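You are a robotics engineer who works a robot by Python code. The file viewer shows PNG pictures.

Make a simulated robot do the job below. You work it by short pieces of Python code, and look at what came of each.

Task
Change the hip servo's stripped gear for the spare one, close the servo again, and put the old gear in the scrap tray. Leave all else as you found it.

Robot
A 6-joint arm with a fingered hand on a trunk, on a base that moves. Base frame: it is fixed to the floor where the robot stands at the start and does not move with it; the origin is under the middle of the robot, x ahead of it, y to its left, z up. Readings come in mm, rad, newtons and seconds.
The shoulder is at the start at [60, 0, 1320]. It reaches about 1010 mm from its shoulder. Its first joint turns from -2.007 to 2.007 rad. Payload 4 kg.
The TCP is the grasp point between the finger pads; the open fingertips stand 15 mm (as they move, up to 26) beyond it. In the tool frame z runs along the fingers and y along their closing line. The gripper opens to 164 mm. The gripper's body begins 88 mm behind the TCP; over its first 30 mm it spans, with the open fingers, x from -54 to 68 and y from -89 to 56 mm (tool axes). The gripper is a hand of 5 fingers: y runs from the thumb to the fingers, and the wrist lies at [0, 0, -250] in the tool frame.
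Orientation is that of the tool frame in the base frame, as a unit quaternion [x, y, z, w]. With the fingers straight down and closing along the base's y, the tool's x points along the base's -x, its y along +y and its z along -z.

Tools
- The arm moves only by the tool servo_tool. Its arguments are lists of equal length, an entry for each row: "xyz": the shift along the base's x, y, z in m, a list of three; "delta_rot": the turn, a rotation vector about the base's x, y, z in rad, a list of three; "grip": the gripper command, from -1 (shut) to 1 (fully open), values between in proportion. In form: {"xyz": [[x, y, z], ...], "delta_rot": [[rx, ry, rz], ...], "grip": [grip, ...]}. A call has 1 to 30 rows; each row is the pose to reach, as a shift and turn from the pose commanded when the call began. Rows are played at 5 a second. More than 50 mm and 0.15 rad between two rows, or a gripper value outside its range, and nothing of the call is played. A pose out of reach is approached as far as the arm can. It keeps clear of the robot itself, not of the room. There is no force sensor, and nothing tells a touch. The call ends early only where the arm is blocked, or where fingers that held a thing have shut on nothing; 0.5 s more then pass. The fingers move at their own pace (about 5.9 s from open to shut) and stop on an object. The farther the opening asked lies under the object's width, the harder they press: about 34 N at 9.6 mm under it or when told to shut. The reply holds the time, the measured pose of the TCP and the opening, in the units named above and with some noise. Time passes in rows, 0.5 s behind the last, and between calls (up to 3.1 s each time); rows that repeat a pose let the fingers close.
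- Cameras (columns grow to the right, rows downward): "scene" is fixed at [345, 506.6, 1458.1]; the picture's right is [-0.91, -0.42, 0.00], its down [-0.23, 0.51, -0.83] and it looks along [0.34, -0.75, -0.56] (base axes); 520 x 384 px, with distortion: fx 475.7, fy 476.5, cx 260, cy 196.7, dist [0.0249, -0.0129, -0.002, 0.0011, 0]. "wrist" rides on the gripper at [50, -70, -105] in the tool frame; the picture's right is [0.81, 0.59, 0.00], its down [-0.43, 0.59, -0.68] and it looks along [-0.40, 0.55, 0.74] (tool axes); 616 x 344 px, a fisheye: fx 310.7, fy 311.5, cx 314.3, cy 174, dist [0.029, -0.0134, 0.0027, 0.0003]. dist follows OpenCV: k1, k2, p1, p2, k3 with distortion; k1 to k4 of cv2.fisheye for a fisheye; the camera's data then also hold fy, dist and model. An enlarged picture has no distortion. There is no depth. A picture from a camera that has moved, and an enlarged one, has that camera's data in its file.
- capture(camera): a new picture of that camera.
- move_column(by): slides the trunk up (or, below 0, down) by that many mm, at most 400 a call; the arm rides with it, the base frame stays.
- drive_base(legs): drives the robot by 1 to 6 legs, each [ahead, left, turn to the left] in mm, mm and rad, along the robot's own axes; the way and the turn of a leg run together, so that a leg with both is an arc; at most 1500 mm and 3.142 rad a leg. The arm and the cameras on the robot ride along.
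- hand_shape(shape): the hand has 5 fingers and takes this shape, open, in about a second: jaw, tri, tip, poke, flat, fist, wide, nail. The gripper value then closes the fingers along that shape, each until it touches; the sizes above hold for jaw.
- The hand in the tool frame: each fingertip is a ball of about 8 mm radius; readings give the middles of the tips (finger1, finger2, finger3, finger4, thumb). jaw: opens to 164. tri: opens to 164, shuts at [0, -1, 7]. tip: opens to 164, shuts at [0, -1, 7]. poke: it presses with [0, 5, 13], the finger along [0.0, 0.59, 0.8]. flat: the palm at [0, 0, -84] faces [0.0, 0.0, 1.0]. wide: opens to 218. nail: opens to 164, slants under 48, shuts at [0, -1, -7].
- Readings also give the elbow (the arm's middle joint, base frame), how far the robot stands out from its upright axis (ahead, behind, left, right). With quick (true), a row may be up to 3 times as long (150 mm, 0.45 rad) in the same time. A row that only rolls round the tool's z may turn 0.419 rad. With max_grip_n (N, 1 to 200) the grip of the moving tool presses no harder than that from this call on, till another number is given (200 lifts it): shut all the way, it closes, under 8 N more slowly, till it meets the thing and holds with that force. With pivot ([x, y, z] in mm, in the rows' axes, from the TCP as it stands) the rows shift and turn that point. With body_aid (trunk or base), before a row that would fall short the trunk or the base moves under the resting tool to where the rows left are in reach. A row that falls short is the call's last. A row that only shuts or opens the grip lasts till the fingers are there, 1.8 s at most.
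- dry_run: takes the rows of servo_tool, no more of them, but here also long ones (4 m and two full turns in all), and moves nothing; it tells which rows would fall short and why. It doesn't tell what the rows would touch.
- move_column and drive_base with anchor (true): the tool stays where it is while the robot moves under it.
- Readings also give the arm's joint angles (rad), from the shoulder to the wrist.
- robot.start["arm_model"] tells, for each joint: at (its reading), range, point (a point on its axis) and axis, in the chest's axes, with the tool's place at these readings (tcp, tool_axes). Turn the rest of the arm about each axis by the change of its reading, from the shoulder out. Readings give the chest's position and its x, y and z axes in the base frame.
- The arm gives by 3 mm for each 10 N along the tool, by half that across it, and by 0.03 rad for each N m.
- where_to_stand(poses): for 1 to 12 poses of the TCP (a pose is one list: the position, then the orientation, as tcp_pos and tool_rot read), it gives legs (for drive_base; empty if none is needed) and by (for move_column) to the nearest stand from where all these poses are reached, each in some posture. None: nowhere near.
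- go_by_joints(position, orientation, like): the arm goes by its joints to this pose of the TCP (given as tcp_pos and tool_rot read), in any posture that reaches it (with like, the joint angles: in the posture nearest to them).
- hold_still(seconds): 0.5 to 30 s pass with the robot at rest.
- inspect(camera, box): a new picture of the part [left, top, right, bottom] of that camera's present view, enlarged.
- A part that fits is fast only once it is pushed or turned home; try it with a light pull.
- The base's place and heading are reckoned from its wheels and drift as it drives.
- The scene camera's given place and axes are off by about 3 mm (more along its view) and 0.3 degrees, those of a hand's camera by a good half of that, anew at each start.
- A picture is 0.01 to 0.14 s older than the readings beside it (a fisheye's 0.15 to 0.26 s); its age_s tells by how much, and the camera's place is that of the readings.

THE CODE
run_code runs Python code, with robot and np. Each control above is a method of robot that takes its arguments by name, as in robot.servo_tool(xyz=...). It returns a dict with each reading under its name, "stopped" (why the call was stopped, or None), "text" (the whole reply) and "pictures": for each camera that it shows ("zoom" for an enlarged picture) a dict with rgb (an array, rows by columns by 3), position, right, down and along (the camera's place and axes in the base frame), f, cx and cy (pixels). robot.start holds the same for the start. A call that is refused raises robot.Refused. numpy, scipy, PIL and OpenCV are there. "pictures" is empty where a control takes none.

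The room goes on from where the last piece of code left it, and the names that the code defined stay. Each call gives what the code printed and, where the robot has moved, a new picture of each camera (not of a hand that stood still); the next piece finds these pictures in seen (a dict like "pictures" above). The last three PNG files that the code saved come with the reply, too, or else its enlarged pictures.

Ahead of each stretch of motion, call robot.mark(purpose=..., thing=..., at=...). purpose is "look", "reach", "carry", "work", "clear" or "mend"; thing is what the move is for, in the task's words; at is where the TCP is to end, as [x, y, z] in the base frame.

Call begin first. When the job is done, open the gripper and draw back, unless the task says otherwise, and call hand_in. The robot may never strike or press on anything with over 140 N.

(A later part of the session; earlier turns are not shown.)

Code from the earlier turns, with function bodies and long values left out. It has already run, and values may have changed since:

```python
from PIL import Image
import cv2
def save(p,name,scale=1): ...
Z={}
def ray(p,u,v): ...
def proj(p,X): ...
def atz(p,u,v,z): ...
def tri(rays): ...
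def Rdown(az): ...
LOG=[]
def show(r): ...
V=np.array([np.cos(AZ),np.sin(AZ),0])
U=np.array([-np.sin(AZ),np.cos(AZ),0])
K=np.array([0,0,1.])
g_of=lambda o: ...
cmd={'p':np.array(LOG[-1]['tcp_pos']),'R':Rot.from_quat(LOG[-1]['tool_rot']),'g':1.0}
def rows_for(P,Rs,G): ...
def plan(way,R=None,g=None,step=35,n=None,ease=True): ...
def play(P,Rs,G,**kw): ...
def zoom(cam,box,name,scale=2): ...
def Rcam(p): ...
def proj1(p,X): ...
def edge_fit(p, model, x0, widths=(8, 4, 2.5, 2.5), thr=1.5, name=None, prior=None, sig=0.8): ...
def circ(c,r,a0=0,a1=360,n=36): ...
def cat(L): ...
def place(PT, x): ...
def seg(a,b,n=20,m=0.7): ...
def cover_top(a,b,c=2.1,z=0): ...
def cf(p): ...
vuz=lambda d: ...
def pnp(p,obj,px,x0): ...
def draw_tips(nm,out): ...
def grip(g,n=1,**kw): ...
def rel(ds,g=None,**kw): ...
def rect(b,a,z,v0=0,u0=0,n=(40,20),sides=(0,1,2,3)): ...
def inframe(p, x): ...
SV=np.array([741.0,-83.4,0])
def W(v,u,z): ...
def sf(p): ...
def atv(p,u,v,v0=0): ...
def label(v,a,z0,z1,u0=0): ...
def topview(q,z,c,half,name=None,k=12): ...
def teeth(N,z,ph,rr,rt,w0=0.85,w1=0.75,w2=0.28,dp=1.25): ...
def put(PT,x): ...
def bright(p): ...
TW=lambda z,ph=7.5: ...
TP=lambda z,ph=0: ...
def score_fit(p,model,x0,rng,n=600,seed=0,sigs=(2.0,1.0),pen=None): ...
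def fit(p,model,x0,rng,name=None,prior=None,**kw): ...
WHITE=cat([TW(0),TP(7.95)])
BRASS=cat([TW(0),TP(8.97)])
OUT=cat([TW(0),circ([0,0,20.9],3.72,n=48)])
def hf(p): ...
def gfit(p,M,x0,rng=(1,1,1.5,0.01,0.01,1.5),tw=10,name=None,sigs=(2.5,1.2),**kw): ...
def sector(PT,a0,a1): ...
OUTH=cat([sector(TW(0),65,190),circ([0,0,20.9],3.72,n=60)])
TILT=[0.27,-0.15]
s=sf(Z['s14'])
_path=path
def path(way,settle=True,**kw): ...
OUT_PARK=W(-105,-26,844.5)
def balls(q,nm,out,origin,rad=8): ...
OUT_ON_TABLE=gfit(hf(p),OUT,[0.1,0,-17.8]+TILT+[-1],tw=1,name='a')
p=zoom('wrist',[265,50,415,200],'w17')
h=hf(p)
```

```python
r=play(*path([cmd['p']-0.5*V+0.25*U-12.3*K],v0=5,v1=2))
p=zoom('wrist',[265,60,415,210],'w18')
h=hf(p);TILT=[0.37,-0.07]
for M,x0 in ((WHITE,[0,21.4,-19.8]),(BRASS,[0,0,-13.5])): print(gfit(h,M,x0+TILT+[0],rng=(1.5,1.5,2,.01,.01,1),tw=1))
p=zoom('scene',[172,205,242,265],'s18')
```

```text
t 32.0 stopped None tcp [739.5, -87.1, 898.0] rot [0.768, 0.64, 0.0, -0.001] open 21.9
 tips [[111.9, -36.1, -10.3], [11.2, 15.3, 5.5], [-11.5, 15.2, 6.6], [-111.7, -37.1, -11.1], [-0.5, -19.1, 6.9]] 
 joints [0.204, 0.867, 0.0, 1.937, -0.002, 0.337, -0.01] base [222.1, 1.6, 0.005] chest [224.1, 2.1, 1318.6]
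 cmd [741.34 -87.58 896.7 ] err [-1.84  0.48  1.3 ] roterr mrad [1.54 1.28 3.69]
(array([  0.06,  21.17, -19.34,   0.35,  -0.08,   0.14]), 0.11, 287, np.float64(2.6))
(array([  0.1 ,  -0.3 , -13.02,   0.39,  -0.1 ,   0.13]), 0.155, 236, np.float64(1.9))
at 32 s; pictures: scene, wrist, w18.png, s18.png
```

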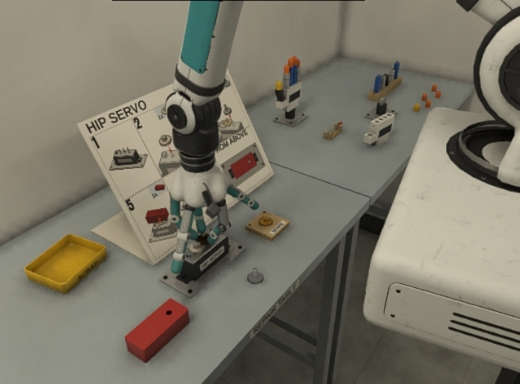

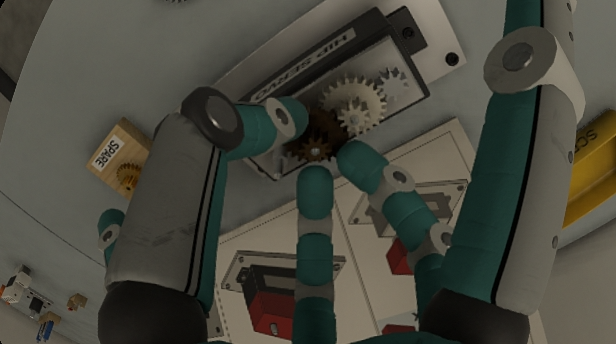

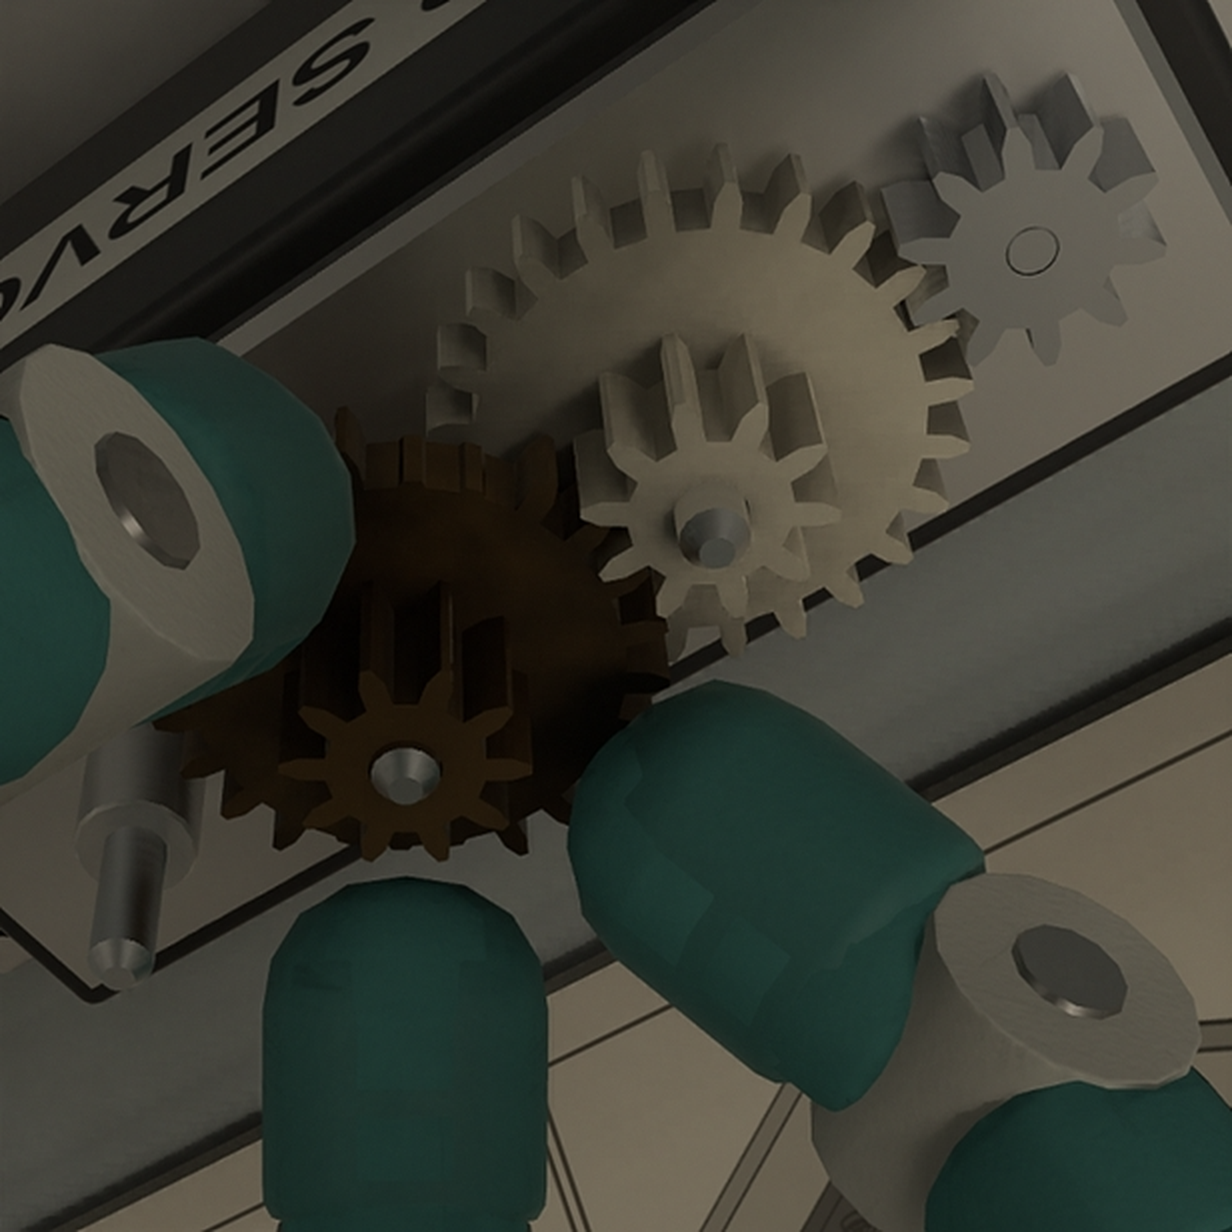

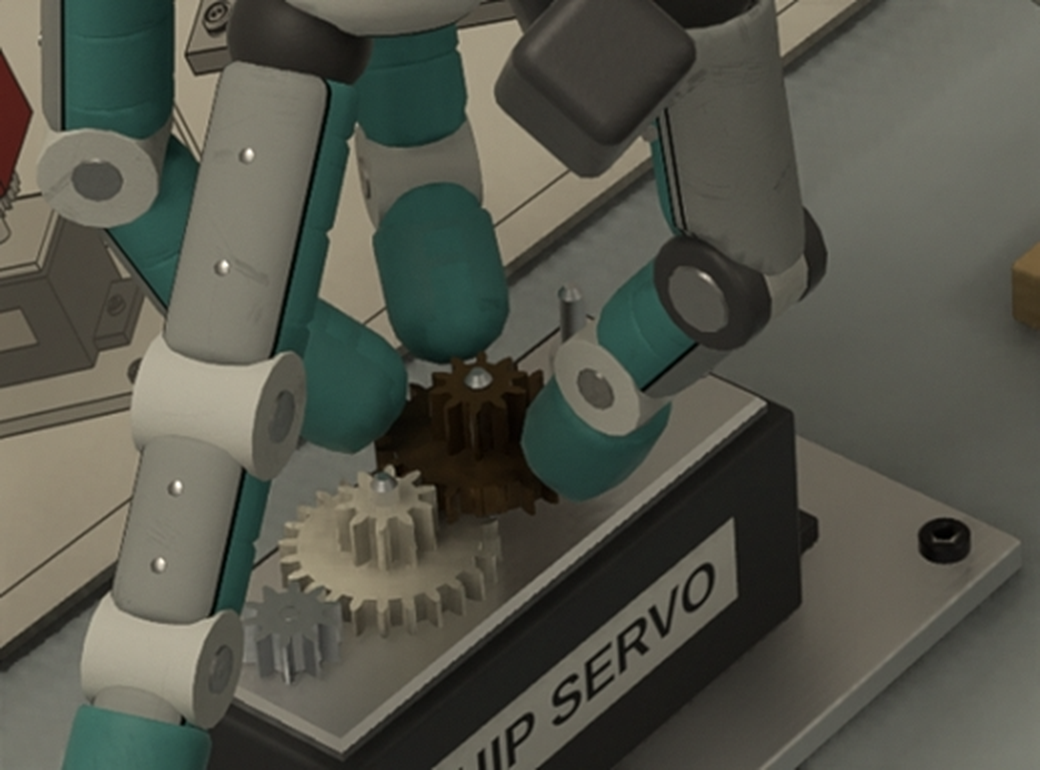

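```python
BRASS_SEAT_CMD=cmd['p'].copy()
r=grip(-1,max_grip_n=14)
p=zoom('wrist',[265,60,415,210],'w19')
h=hf(p)
BRASSH=cat([sector(TW(0),70,185),TP(8.97)])
for M,x0 in ((WHITE,[0,21.2,-19.3]),(BRASSH,[0,-0.2,-12.7])): print(gfit(h,M,x0+TILT+[0],rng=(1,1,1.5,.01,.01,1),tw=1,name='a'))
```

```text
t 33.5 stopped None tcp [739.3, -88.1, 900.7] rot [0.768, 0.64, 0.0, -0.001] open 10.5
 tips [[100.9, -32.6, -1.6], [6.9, 10.9, 6.0], [-7.9, 11.1, 6.5], [-100.4, -33.1, -0.4], [0.4, -10.6, 6.1]] 
 joints [0.204, 0.866, 0.0, 1.937, -0.003, 0.339, -0.01] base [222.0, 1.6, 0.005] chest [223.9, 2.1, 1318.6]
 cmd [741.34 -87.58 896.7 ] err [-2.04 -0.52  4.  ] roterr mrad [1.54 1.28 3.69]
(array([  0.07,  21.23, -19.67,   0.34,  -0.06,   0.12]), 0.119, 292, np.float64(2.44))
(array([  0.31,  -0.16, -13.39,   0.03,  -0.24,   0.19]), 0.169, 78, np.float64(1.04))
at 34 s; pictures: scene, wrist, w19.png, a.png
```

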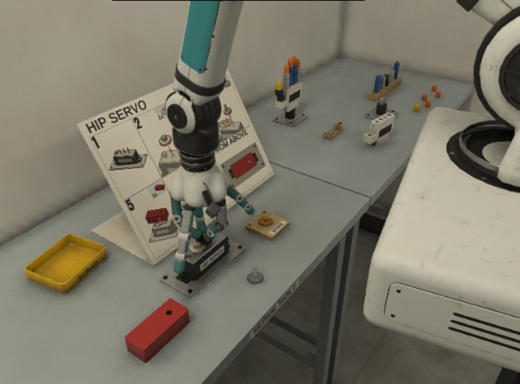

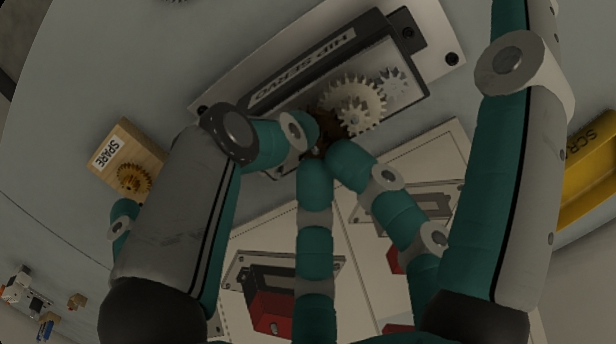

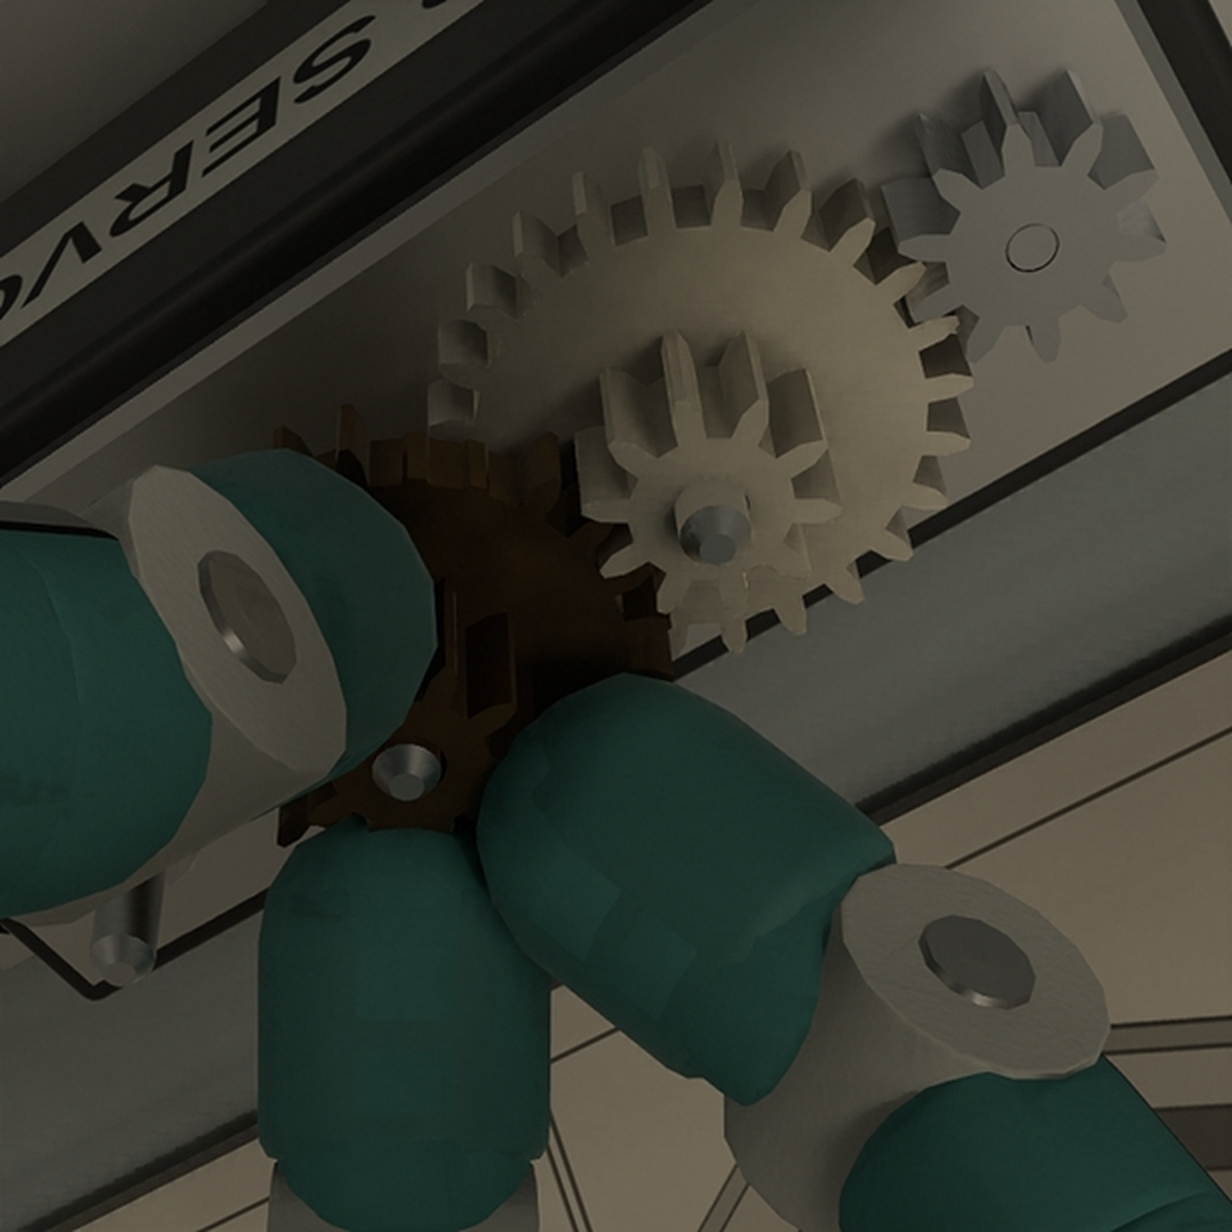

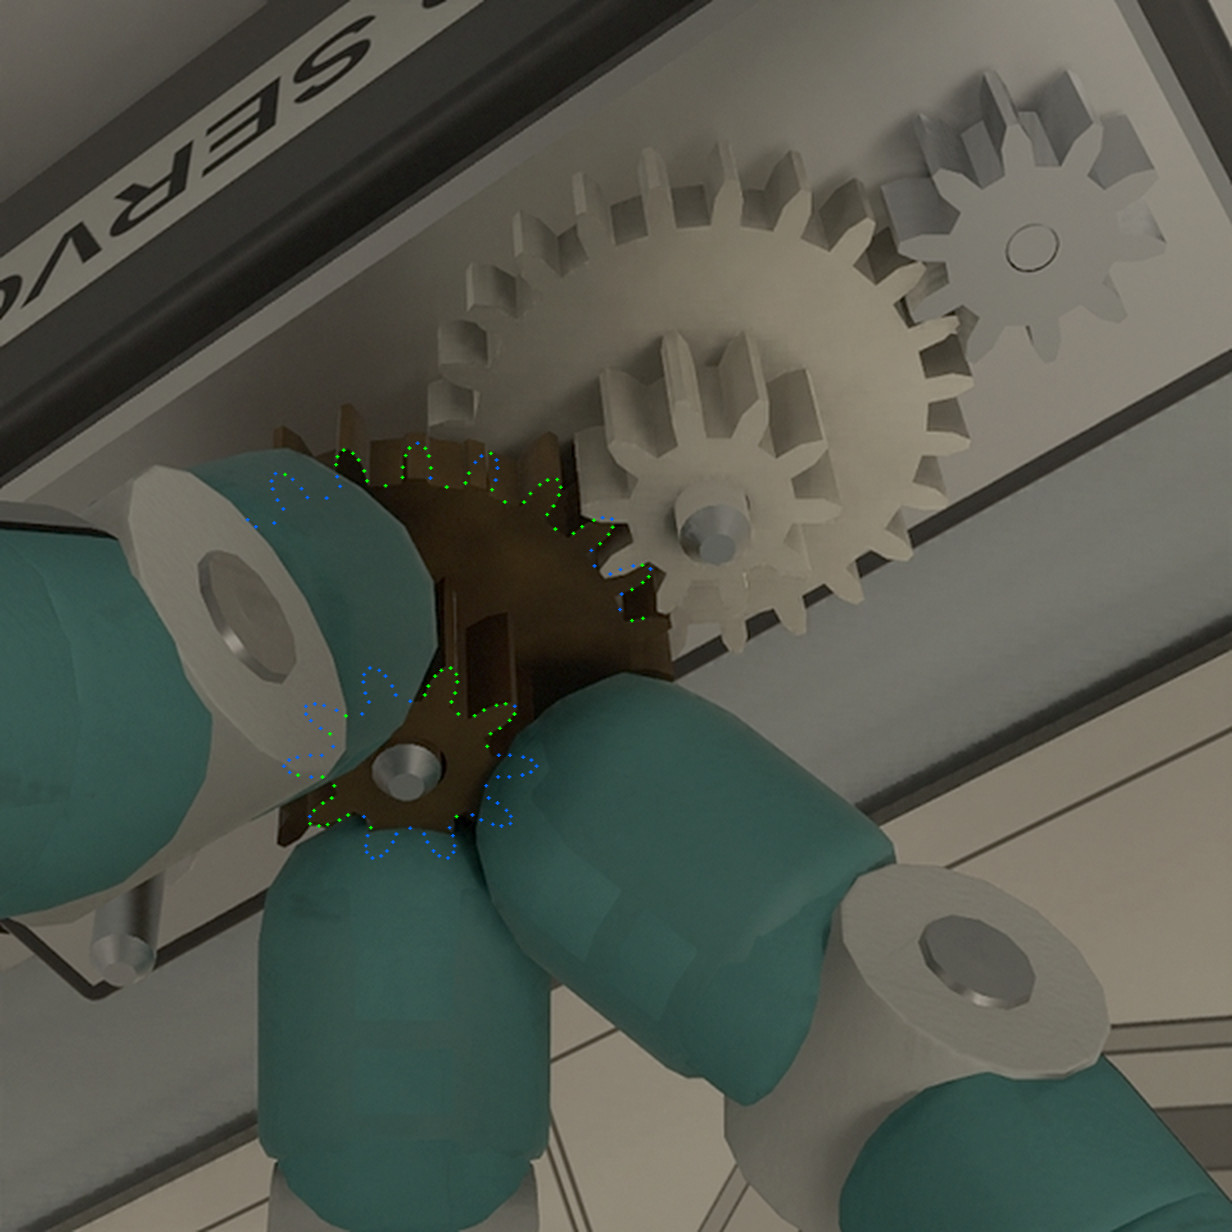

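```python
robot.mark(purpose='work',thing="stripped gear",at=(cmd['p']+[0,0,30]).tolist())
r=rel([[0,0,z] for z in (1,3,6,10,15,21,27,29.7,30)])
p=zoom('wrist',[265,30,425,190],'w20')
h=hf(p)
for M,x0 in ((WHITE,[0,21.2,-48.3]),(BRASSH,[0,-0.2,-13.7])): print(gfit(h,M,x0+TILT+[0],rng=(1,1,2,.01,.01,1),tw=1,name='a'))
p=zoom('scene',[172,195,242,260],'s20')
```

```text
t 35.6 stopped None tcp [739.9, -87.9, 928.3] rot [0.768, 0.64, 0.0, -0.001] open 9.1
 tips [[89.5, -29.1, 4.6], [6.9, 6.3, 3.5], [-6.3, 7.2, 4.8], [-89.2, -28.6, 4.9], [0.4, -6.1, 3.9]] 
 joints [0.204, 0.791, 0.0, 1.969, -0.002, 0.38, -0.01] base [222.1, 1.6, 0.005] chest [224.1, 2.0, 1318.6]
 cmd [741.34 -87.58 926.7 ] err [-1.44 -0.32  1.6 ] roterr mrad [1.54 1.28 3.69]
(array([  0.36,  20.83, -48.6 ,   0.37,  -0.08,   0.12]), 0.089, 324, np.float64(2.85))
(array([ -0.1 ,  -0.3 , -18.08,   0.32,   2.89,   0.22]), 0.217, 75, np.float64(0.62))
at 36 s; pictures: scene, wrist, w20.png, a.png, s20.png
```

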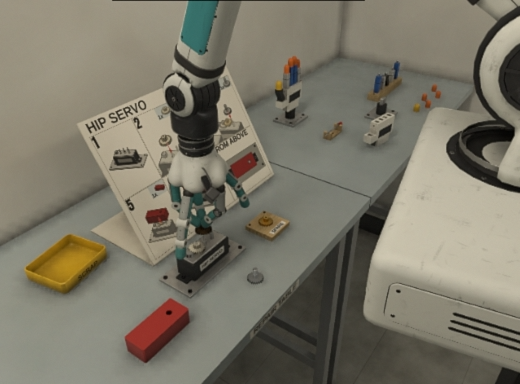

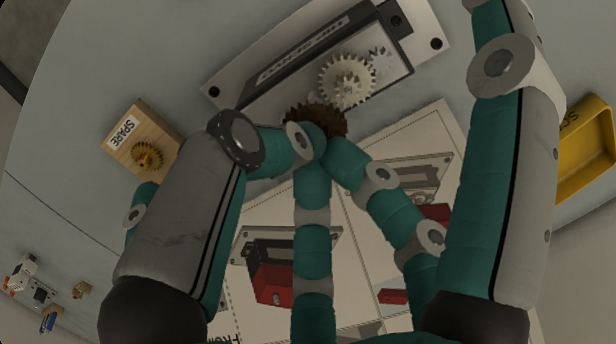

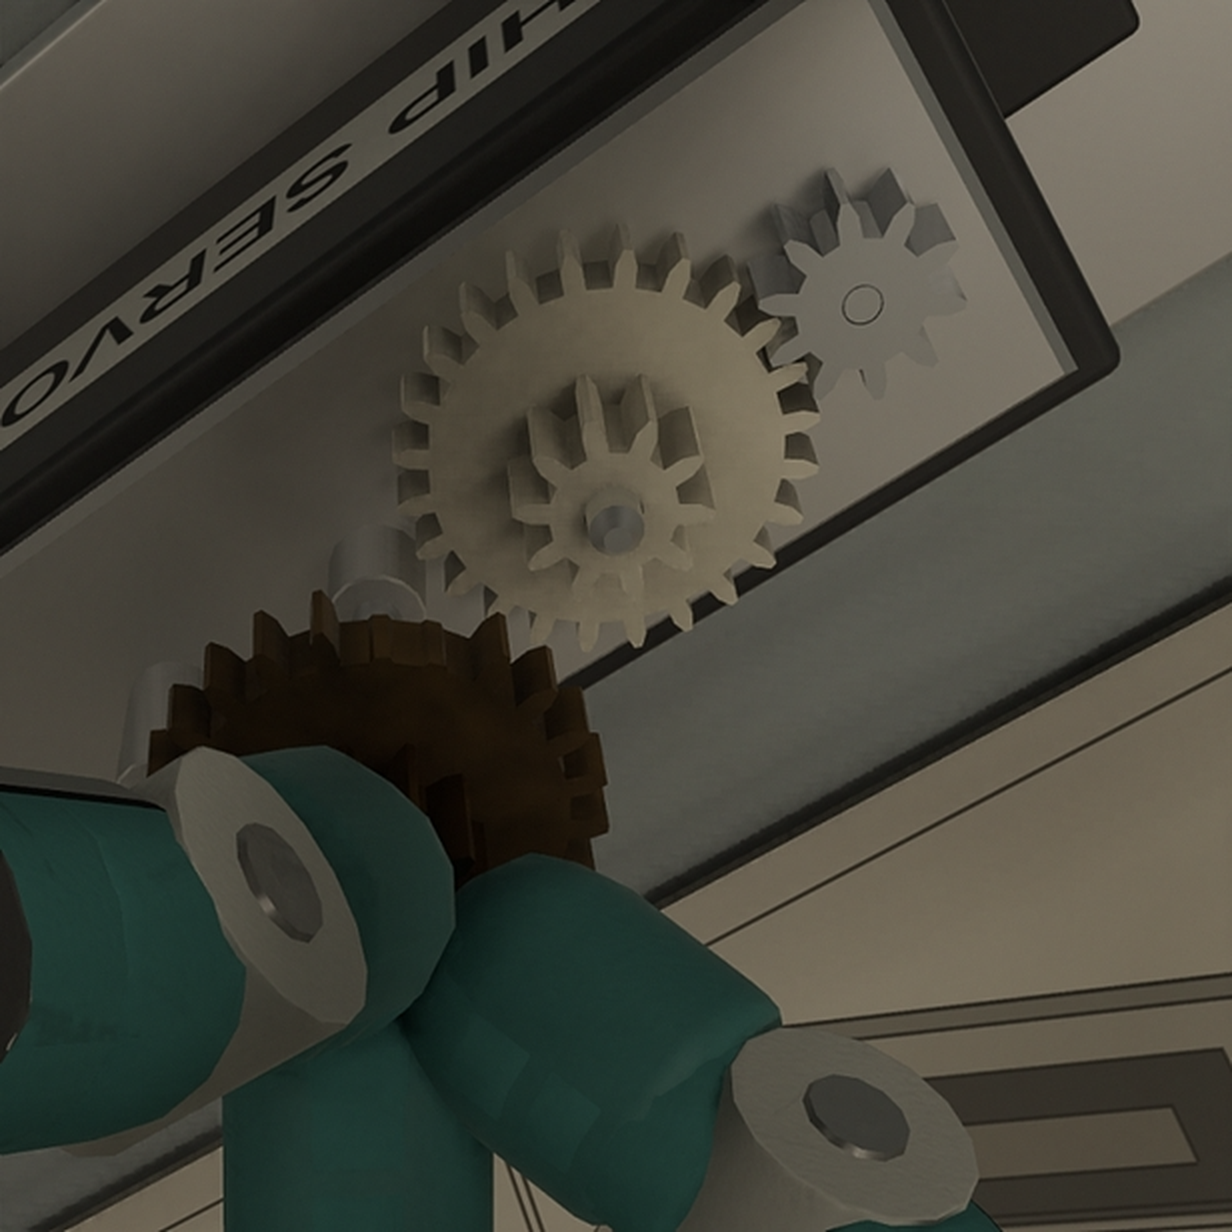

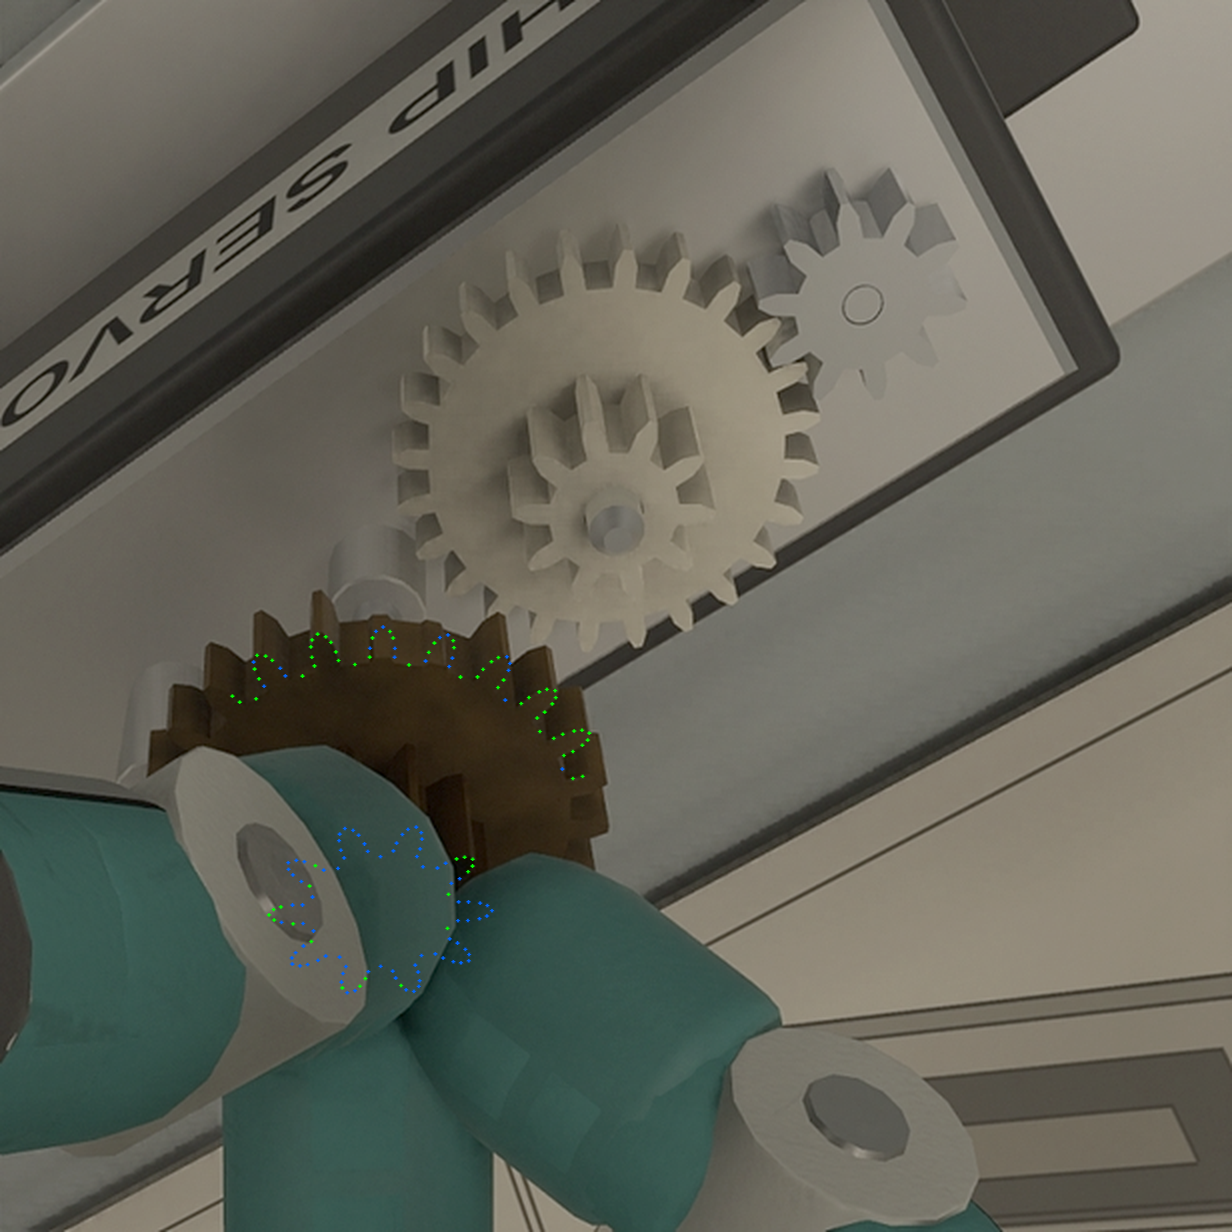

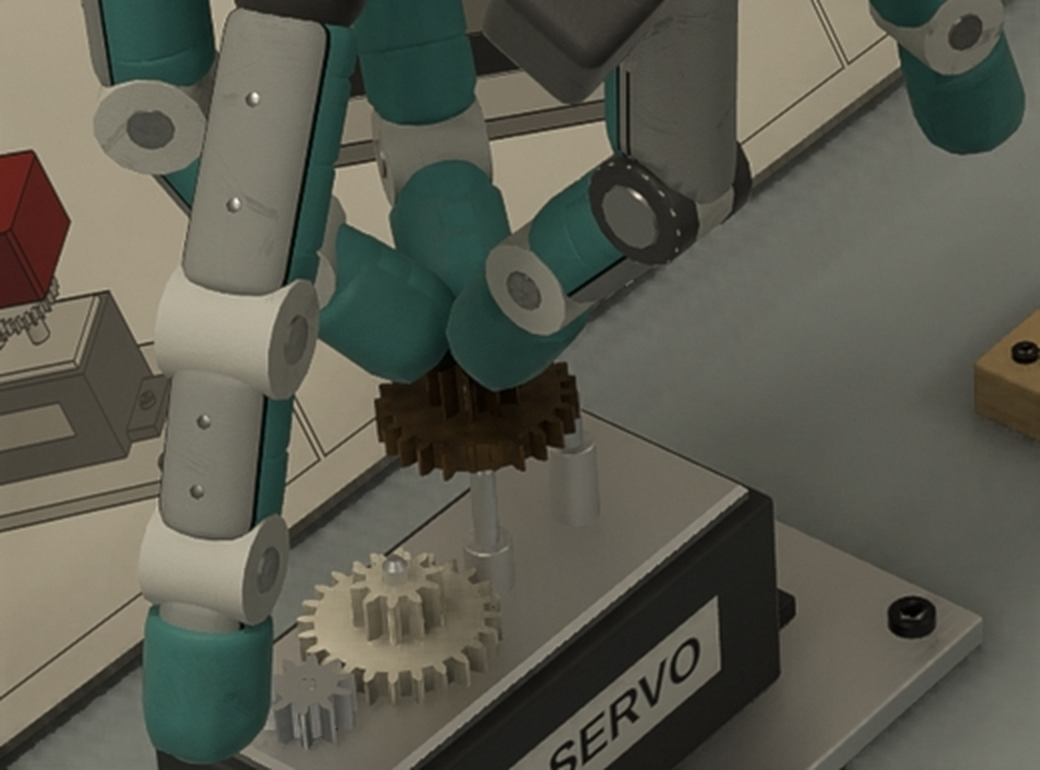

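```python
print(LOG[-1]['text']);print(LOG[-2]['text'])
p=zoom('scene',[186,212,222,248],'s21');print(p['age_s'])
p=zoom('wrist',[270,90,370,190],'w21');print(p['age_s'])
org=np.array([0,16.3,-21.7])-np.array([0.36,20.83,-49.0])
balls(sf(Z['s21']),'s21','a.png',org)
balls(hf(Z['w21']),'w21','b.png',[0,0,0])
balls(hf(Z['w19']),'w19','c.png',[0,0,0])
def TWb(z):
    P,T=TW(z);m=np.hypot(P[:,0],P[:,1])>15.0;return P[m],T[m]
RIM=cat([sector(TW(0),55,210),sector(TWb(-5),80,190)])
print(gfit(hf(Z['w21']),RIM,[0,-.3,-18,.3,2,0],rng=(1,1,1,2,2,1),tw=.3))
x=gfit(sf(Z['s21']),RIM,[*(org+[0,-.3,-18]),0,2,0],rng=(.5,.5,1.5,2,2,1),tw=.3,sigs=(3,2));print(x,x[0][:3]-org)
```

```text
time_s: 35.6
tcp_pos: [739.9, -87.9, 928.3]
tool_rot: [0.768, 0.64, 0.0, -0.001]
opening: 9.1
shape: tri
fingertips: [[89.5, -29.1, 4.6], [6.9, 6.3, 3.5], [-6.3, 7.2, 4.8], [-89.2, -28.6, 4.9], [0.4, -6.1, 3.9]]
joint angles: [0.204, 0.791, 0.0, 1.969, -0.002, 0.38, -0.01]
elbow: [556.2, -53.5, 1542.2]
joints allow a turn about the tool's z of: [2.967, -2.967]
trunk travel left (down, up): [-848.0, 142.0]
robot x, y, heading: [222.1, 1.6, 0.005]
stands out: [574.0, 315.0, 308.0, 308.0]
chest position: [224.1, 2.0, 1318.6]
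chest axes: [[1.0, 0.0087, -0.0017], [-0.0087, 1.0, -0.0004], [0.0017, 0.0004, 1.0]]
time_s: 33.5
tcp_pos: [739.3, -88.1, 900.7]
tool_rot: [0.768, 0.64, 0.0, -0.001]
opening: 10.5
shape: tri
fingertips: [[100.9, -32.6, -1.6], [6.9, 10.9, 6.0], [-7.9, 11.1, 6.5], [-100.4, -33.1, -0.4], [0.4, -10.6, 6.1]]
joint angles: [0.204, 0.866, 0.0, 1.937, -0.003, 0.339, -0.01]
elbow: [574.7, -54.8, 1520.5]
joints allow a turn about the tool's z of: [2.967, -2.967]
trunk travel left (down, up): [-848.0, 142.0]
robot x, y, heading: [222.0, 1.6, 0.005]
stands out: [574.0, 315.0, 308.0, 308.0]
chest position: [223.9, 2.1, 1318.6]
chest axes: [[1.0, 0.0087, -0.0016], [-0.0087, 1.0, -0.0004], [0.0016, 0.0004, 1.0]]
0.092
0.221
(array([ -0.19,  -0.28, -18.06,   0.6 ,   3.36,   0.04]), 0.184, 105, np.float64(1.64))
(array([ 2.46, -7.67,  5.79,  1.13,  2.53,  0.37]), 0.168, 121, np.float64(1.14)) [  2.82  -3.14 -21.51]
at 36 s; pictures: a.png, b.png, c.png
```

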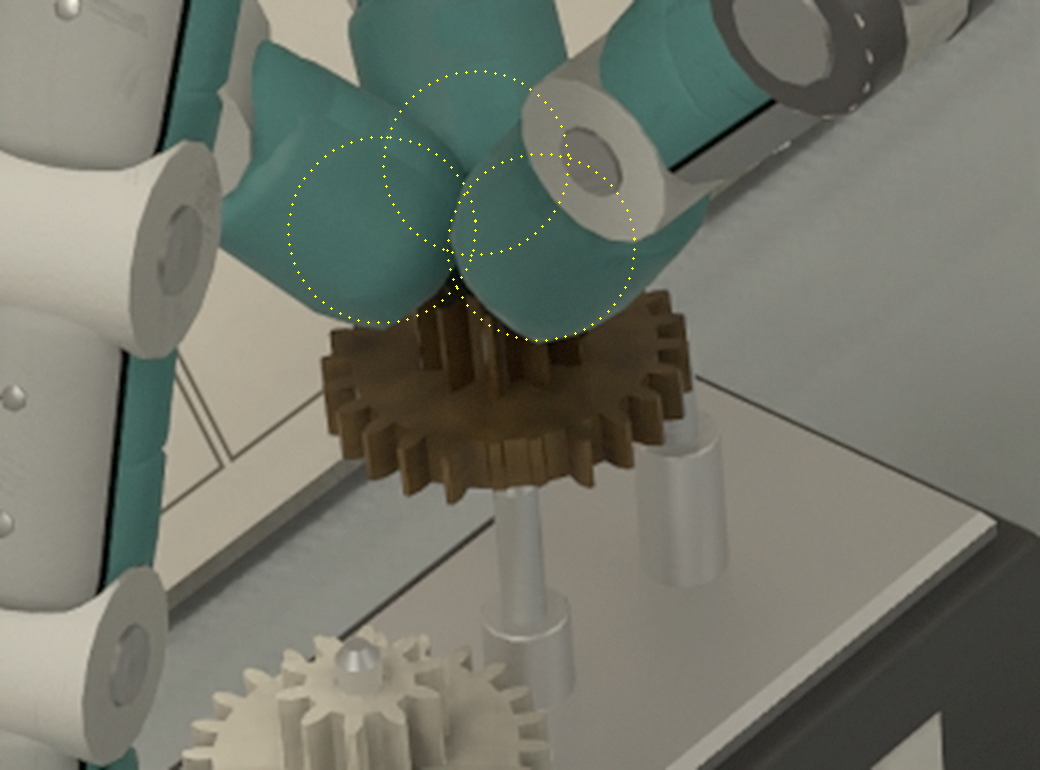

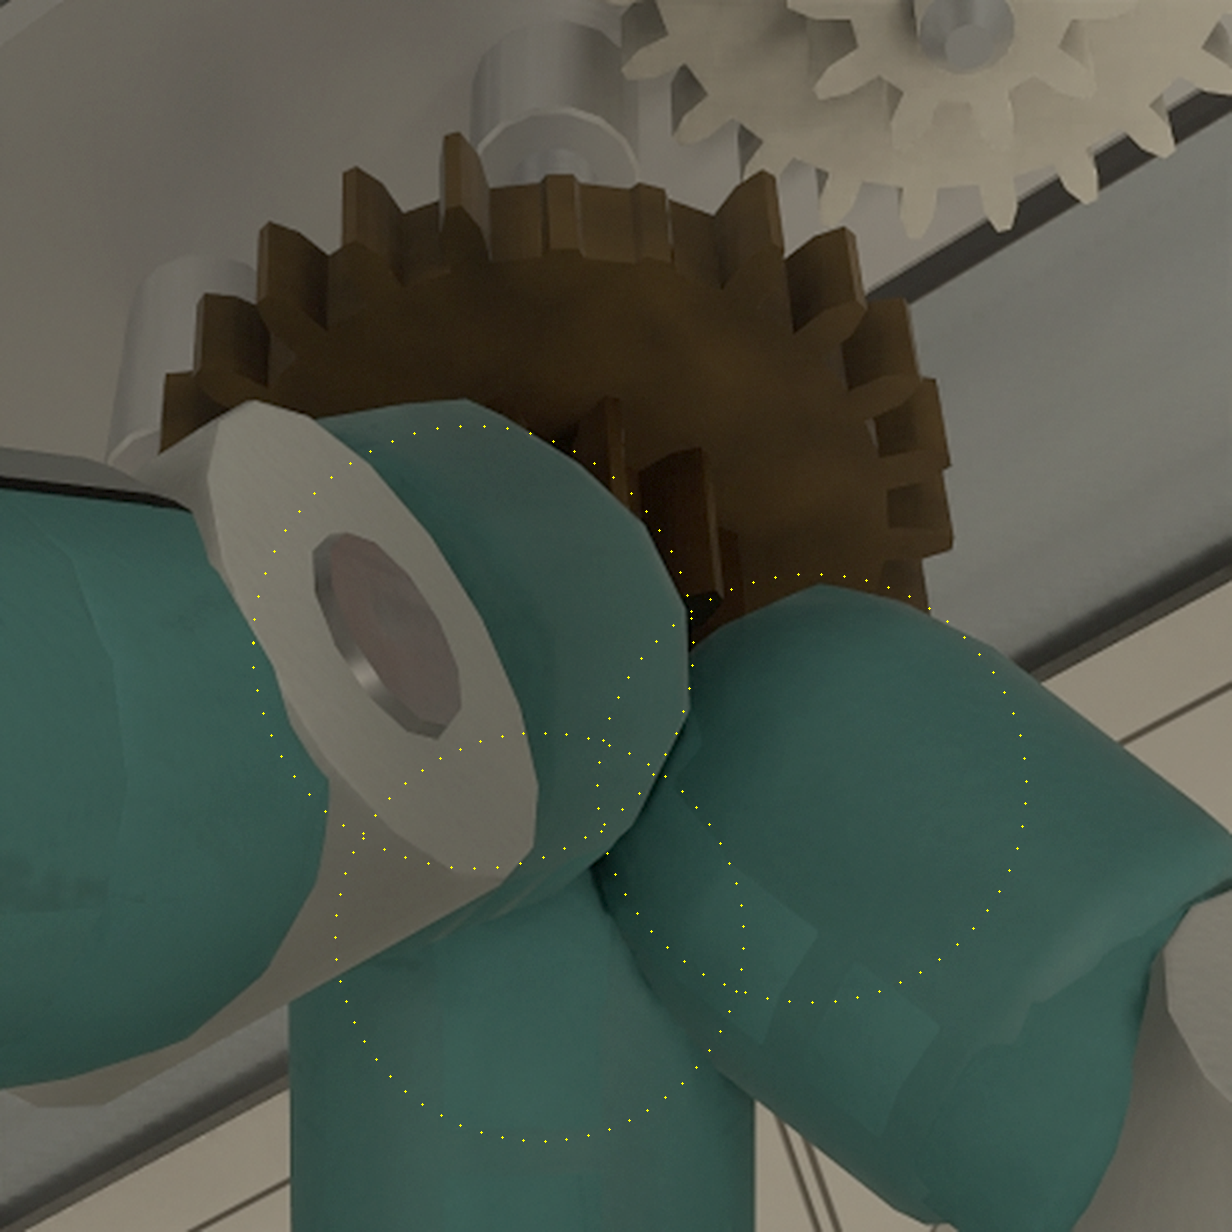

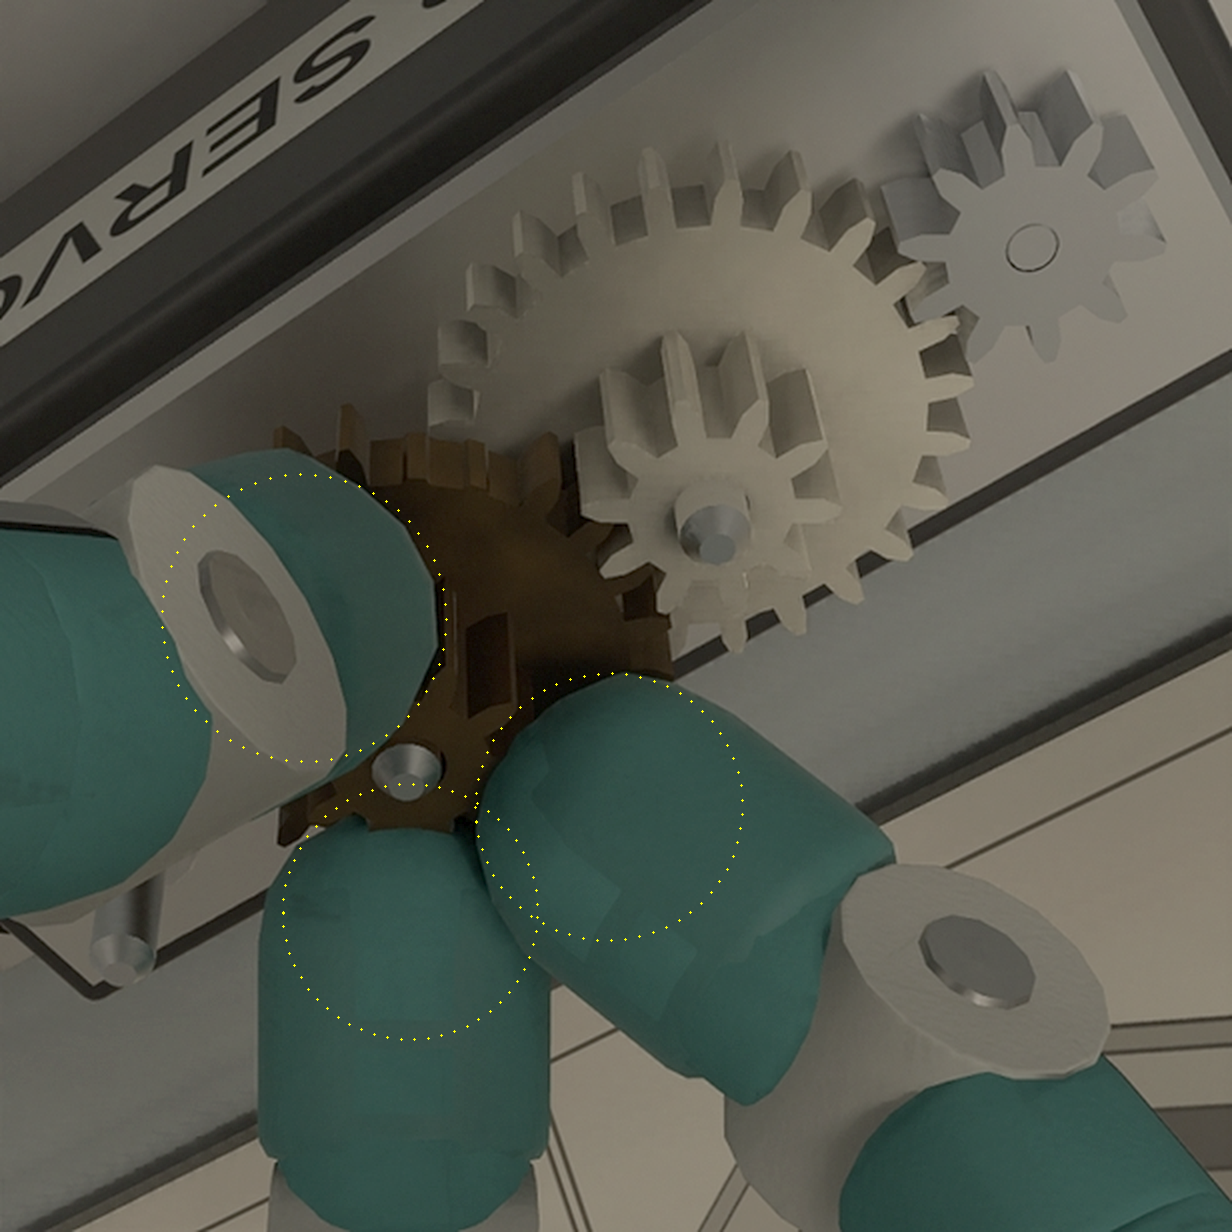

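```python
robot.mark(purpose='mend',thing="stripped gear",at=(cmd['p']+0.8*V-0.3*U).tolist())
r=rel([0.8*V-0.3*U])
p=zoom('wrist',[270,90,370,190],'w22');print(p['age_s'])
print(gfit(hf(Z['w22']),RIM,[0,-.3,-18.3,.6,3.3,0],rng=(1,1,1,2,2,1),tw=.3))
p=zoom('scene',[186,212,222,248],'s22');print(p['age_s'])
```

```text
t 35.9 stopped None tcp [740.0, -87.9, 928.2] rot [0.768, 0.64, 0.0, -0.001] open 9.1
 tips [[89.5, -29.1, 4.6], [5.9, 8.1, 4.3], [-6.3, 7.2, 4.8], [-88.8, -29.0, 4.8], [0.4, -6.1, 3.9]] 
 joints [0.204, 0.791, 0.0, 1.969, -0.002, 0.38, -0.01] base [222.1, 1.6, 0.005] chest [224.1, 2.1, 1318.6]
 cmd [742.07 -88.03 926.7 ] err [-2.07  0.13  1.5 ] roterr mrad [1.54 1.28 3.69]
0.221
(array([ -0.21,  -0.13, -17.92,   1.53,   2.65,  -0.02]), 0.2, 109, np.float64(1.61))
0.092
at 36 s; pictures: scene, wrist, w22.png, s22.png
```

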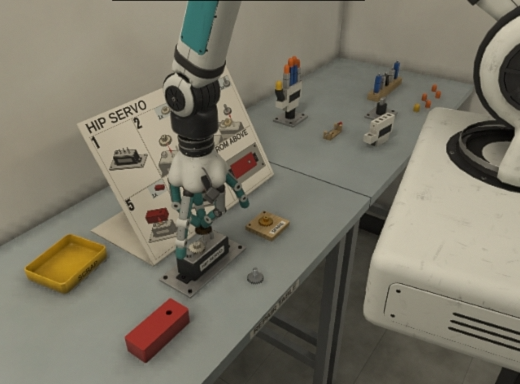

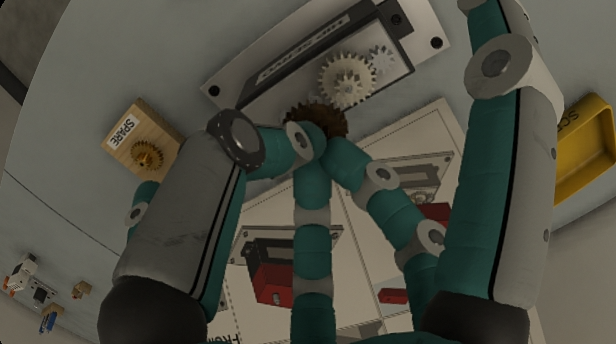

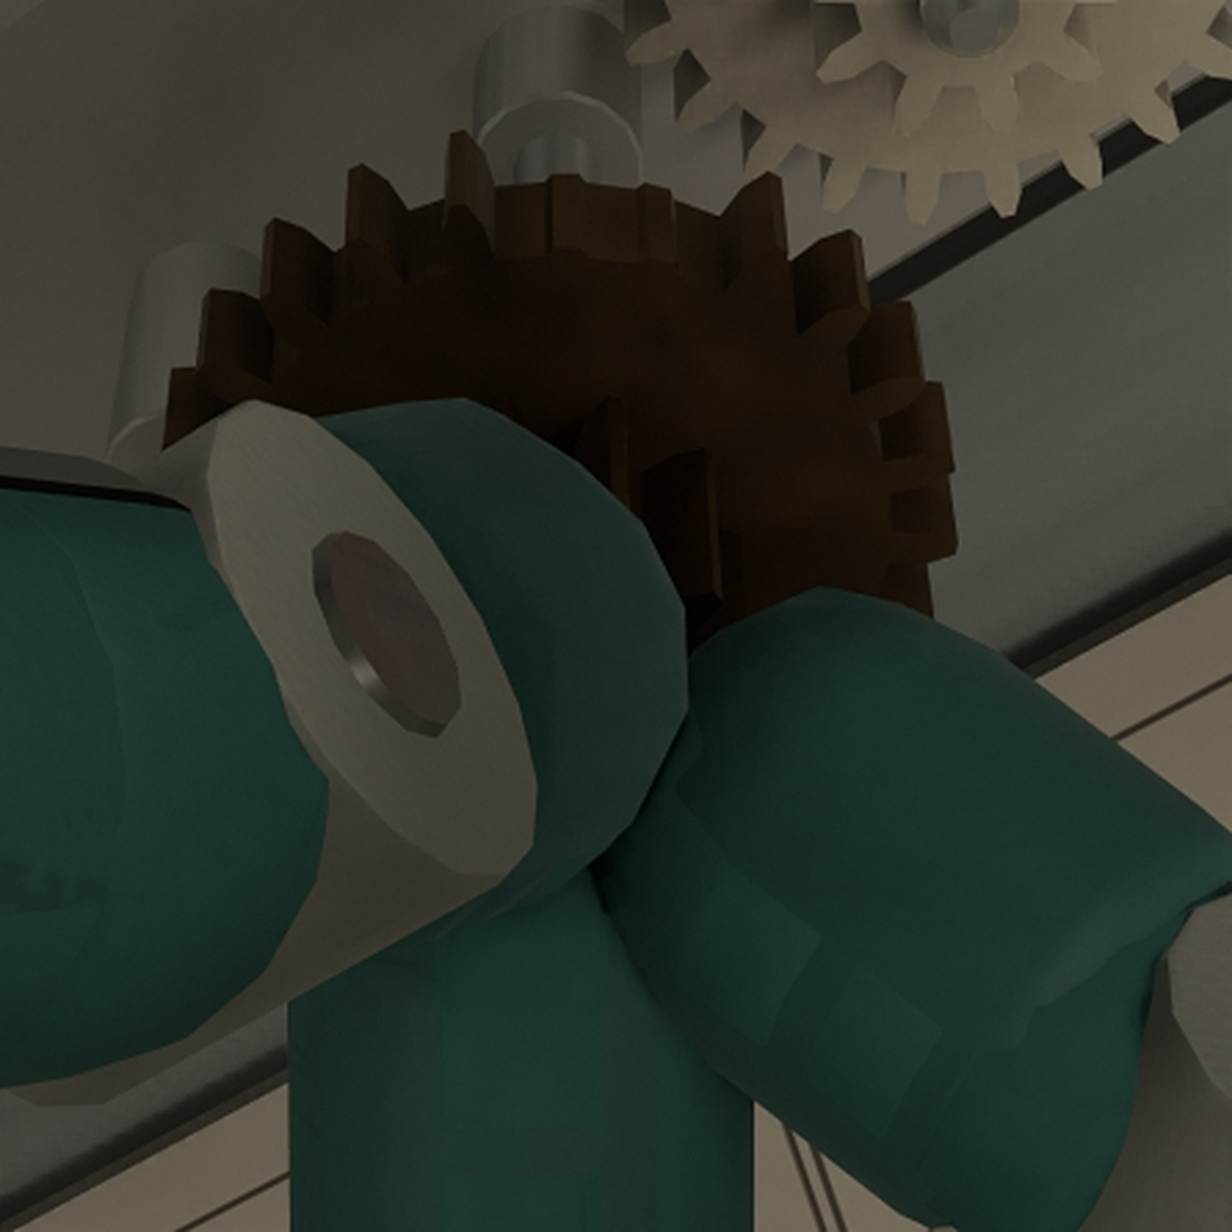

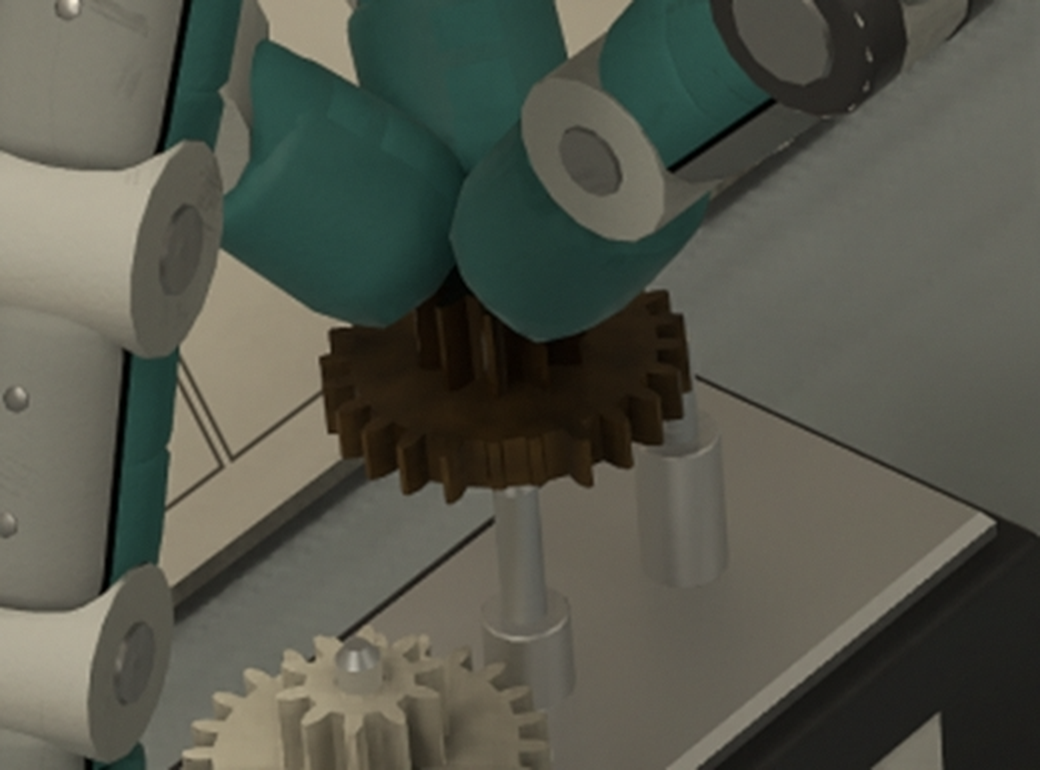

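```python
OLD_PARK=W(-106,-100,845.0)
PL=path([W(-60,-60,928),W(-106,-100,915),OLD_PARK],v0=6,v1=2,step=30,acc=9)
print(np.array([vuz(p-SV) for p in PL[0]]))
robot.mark(purpose='carry',thing="stripped gear",at=OLD_PARK.tolist())
r=play(*PL)
p=zoom('wrist',[265,70,395,200],'w23')
print(gfit(hf(p),RIM,[0,-.3,-18,1,2,0],rng=(1,1,1,2,2,1),tw=.3))
p=zoom('scene',[225,215,325,300],'s23')
p=zoom('scene',[172,218,236,266],'s24')
```

```text
[[  -4.01   -9.67  926.82]
 [ -13.06  -17.8   927.01]
 [ -25.24  -28.75  927.23]
 [ -40.57  -42.5   927.23]
 [ -59.08  -58.99  926.1 ]
 [ -80.24  -77.59  922.25]
 [ -97.96  -93.01  911.47]
 [-104.84  -98.99  891.78]
 [-105.89  -99.9   874.  ]
 [-106.   -100.    860.46]
 [-106.   -100.    852.2 ]
 [-106.   -100.    847.58]
 [-106.   -100.    845.4 ]
 [-106.   -100.    845.05]
 [-106.   -100.    845.  ]]
t 39.0 stopped None tcp [617.2, -163.4, 846.2] rot [0.768, 0.64, 0.0, -0.001] open 9.0
 tips [[89.5, -29.1, 4.6], [5.8, 6.7, 3.8], [-6.3, 7.2, 4.8], [-88.8, -29.0, 4.8], [0.4, -6.1, 3.9]] 
 joints [0.466, 0.934, 0.0, 2.142, -0.014, 0.066, -0.26] base [222.1, 1.6, 0.005] chest [224.3, 1.3, 1319.6]
 cmd [ 618.41 -162.19  845.  ] err [-1.21 -1.21  1.2 ] roterr mrad [1.54 1.28 3.69]
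(array([ -0.18,  -0.16, -17.99,   1.4 ,   2.63,  -0.14]), 0.138, 111, np.float64(1.59))
at 39 s; pictures: scene, wrist, w23.png, s23.png, s24.png
```

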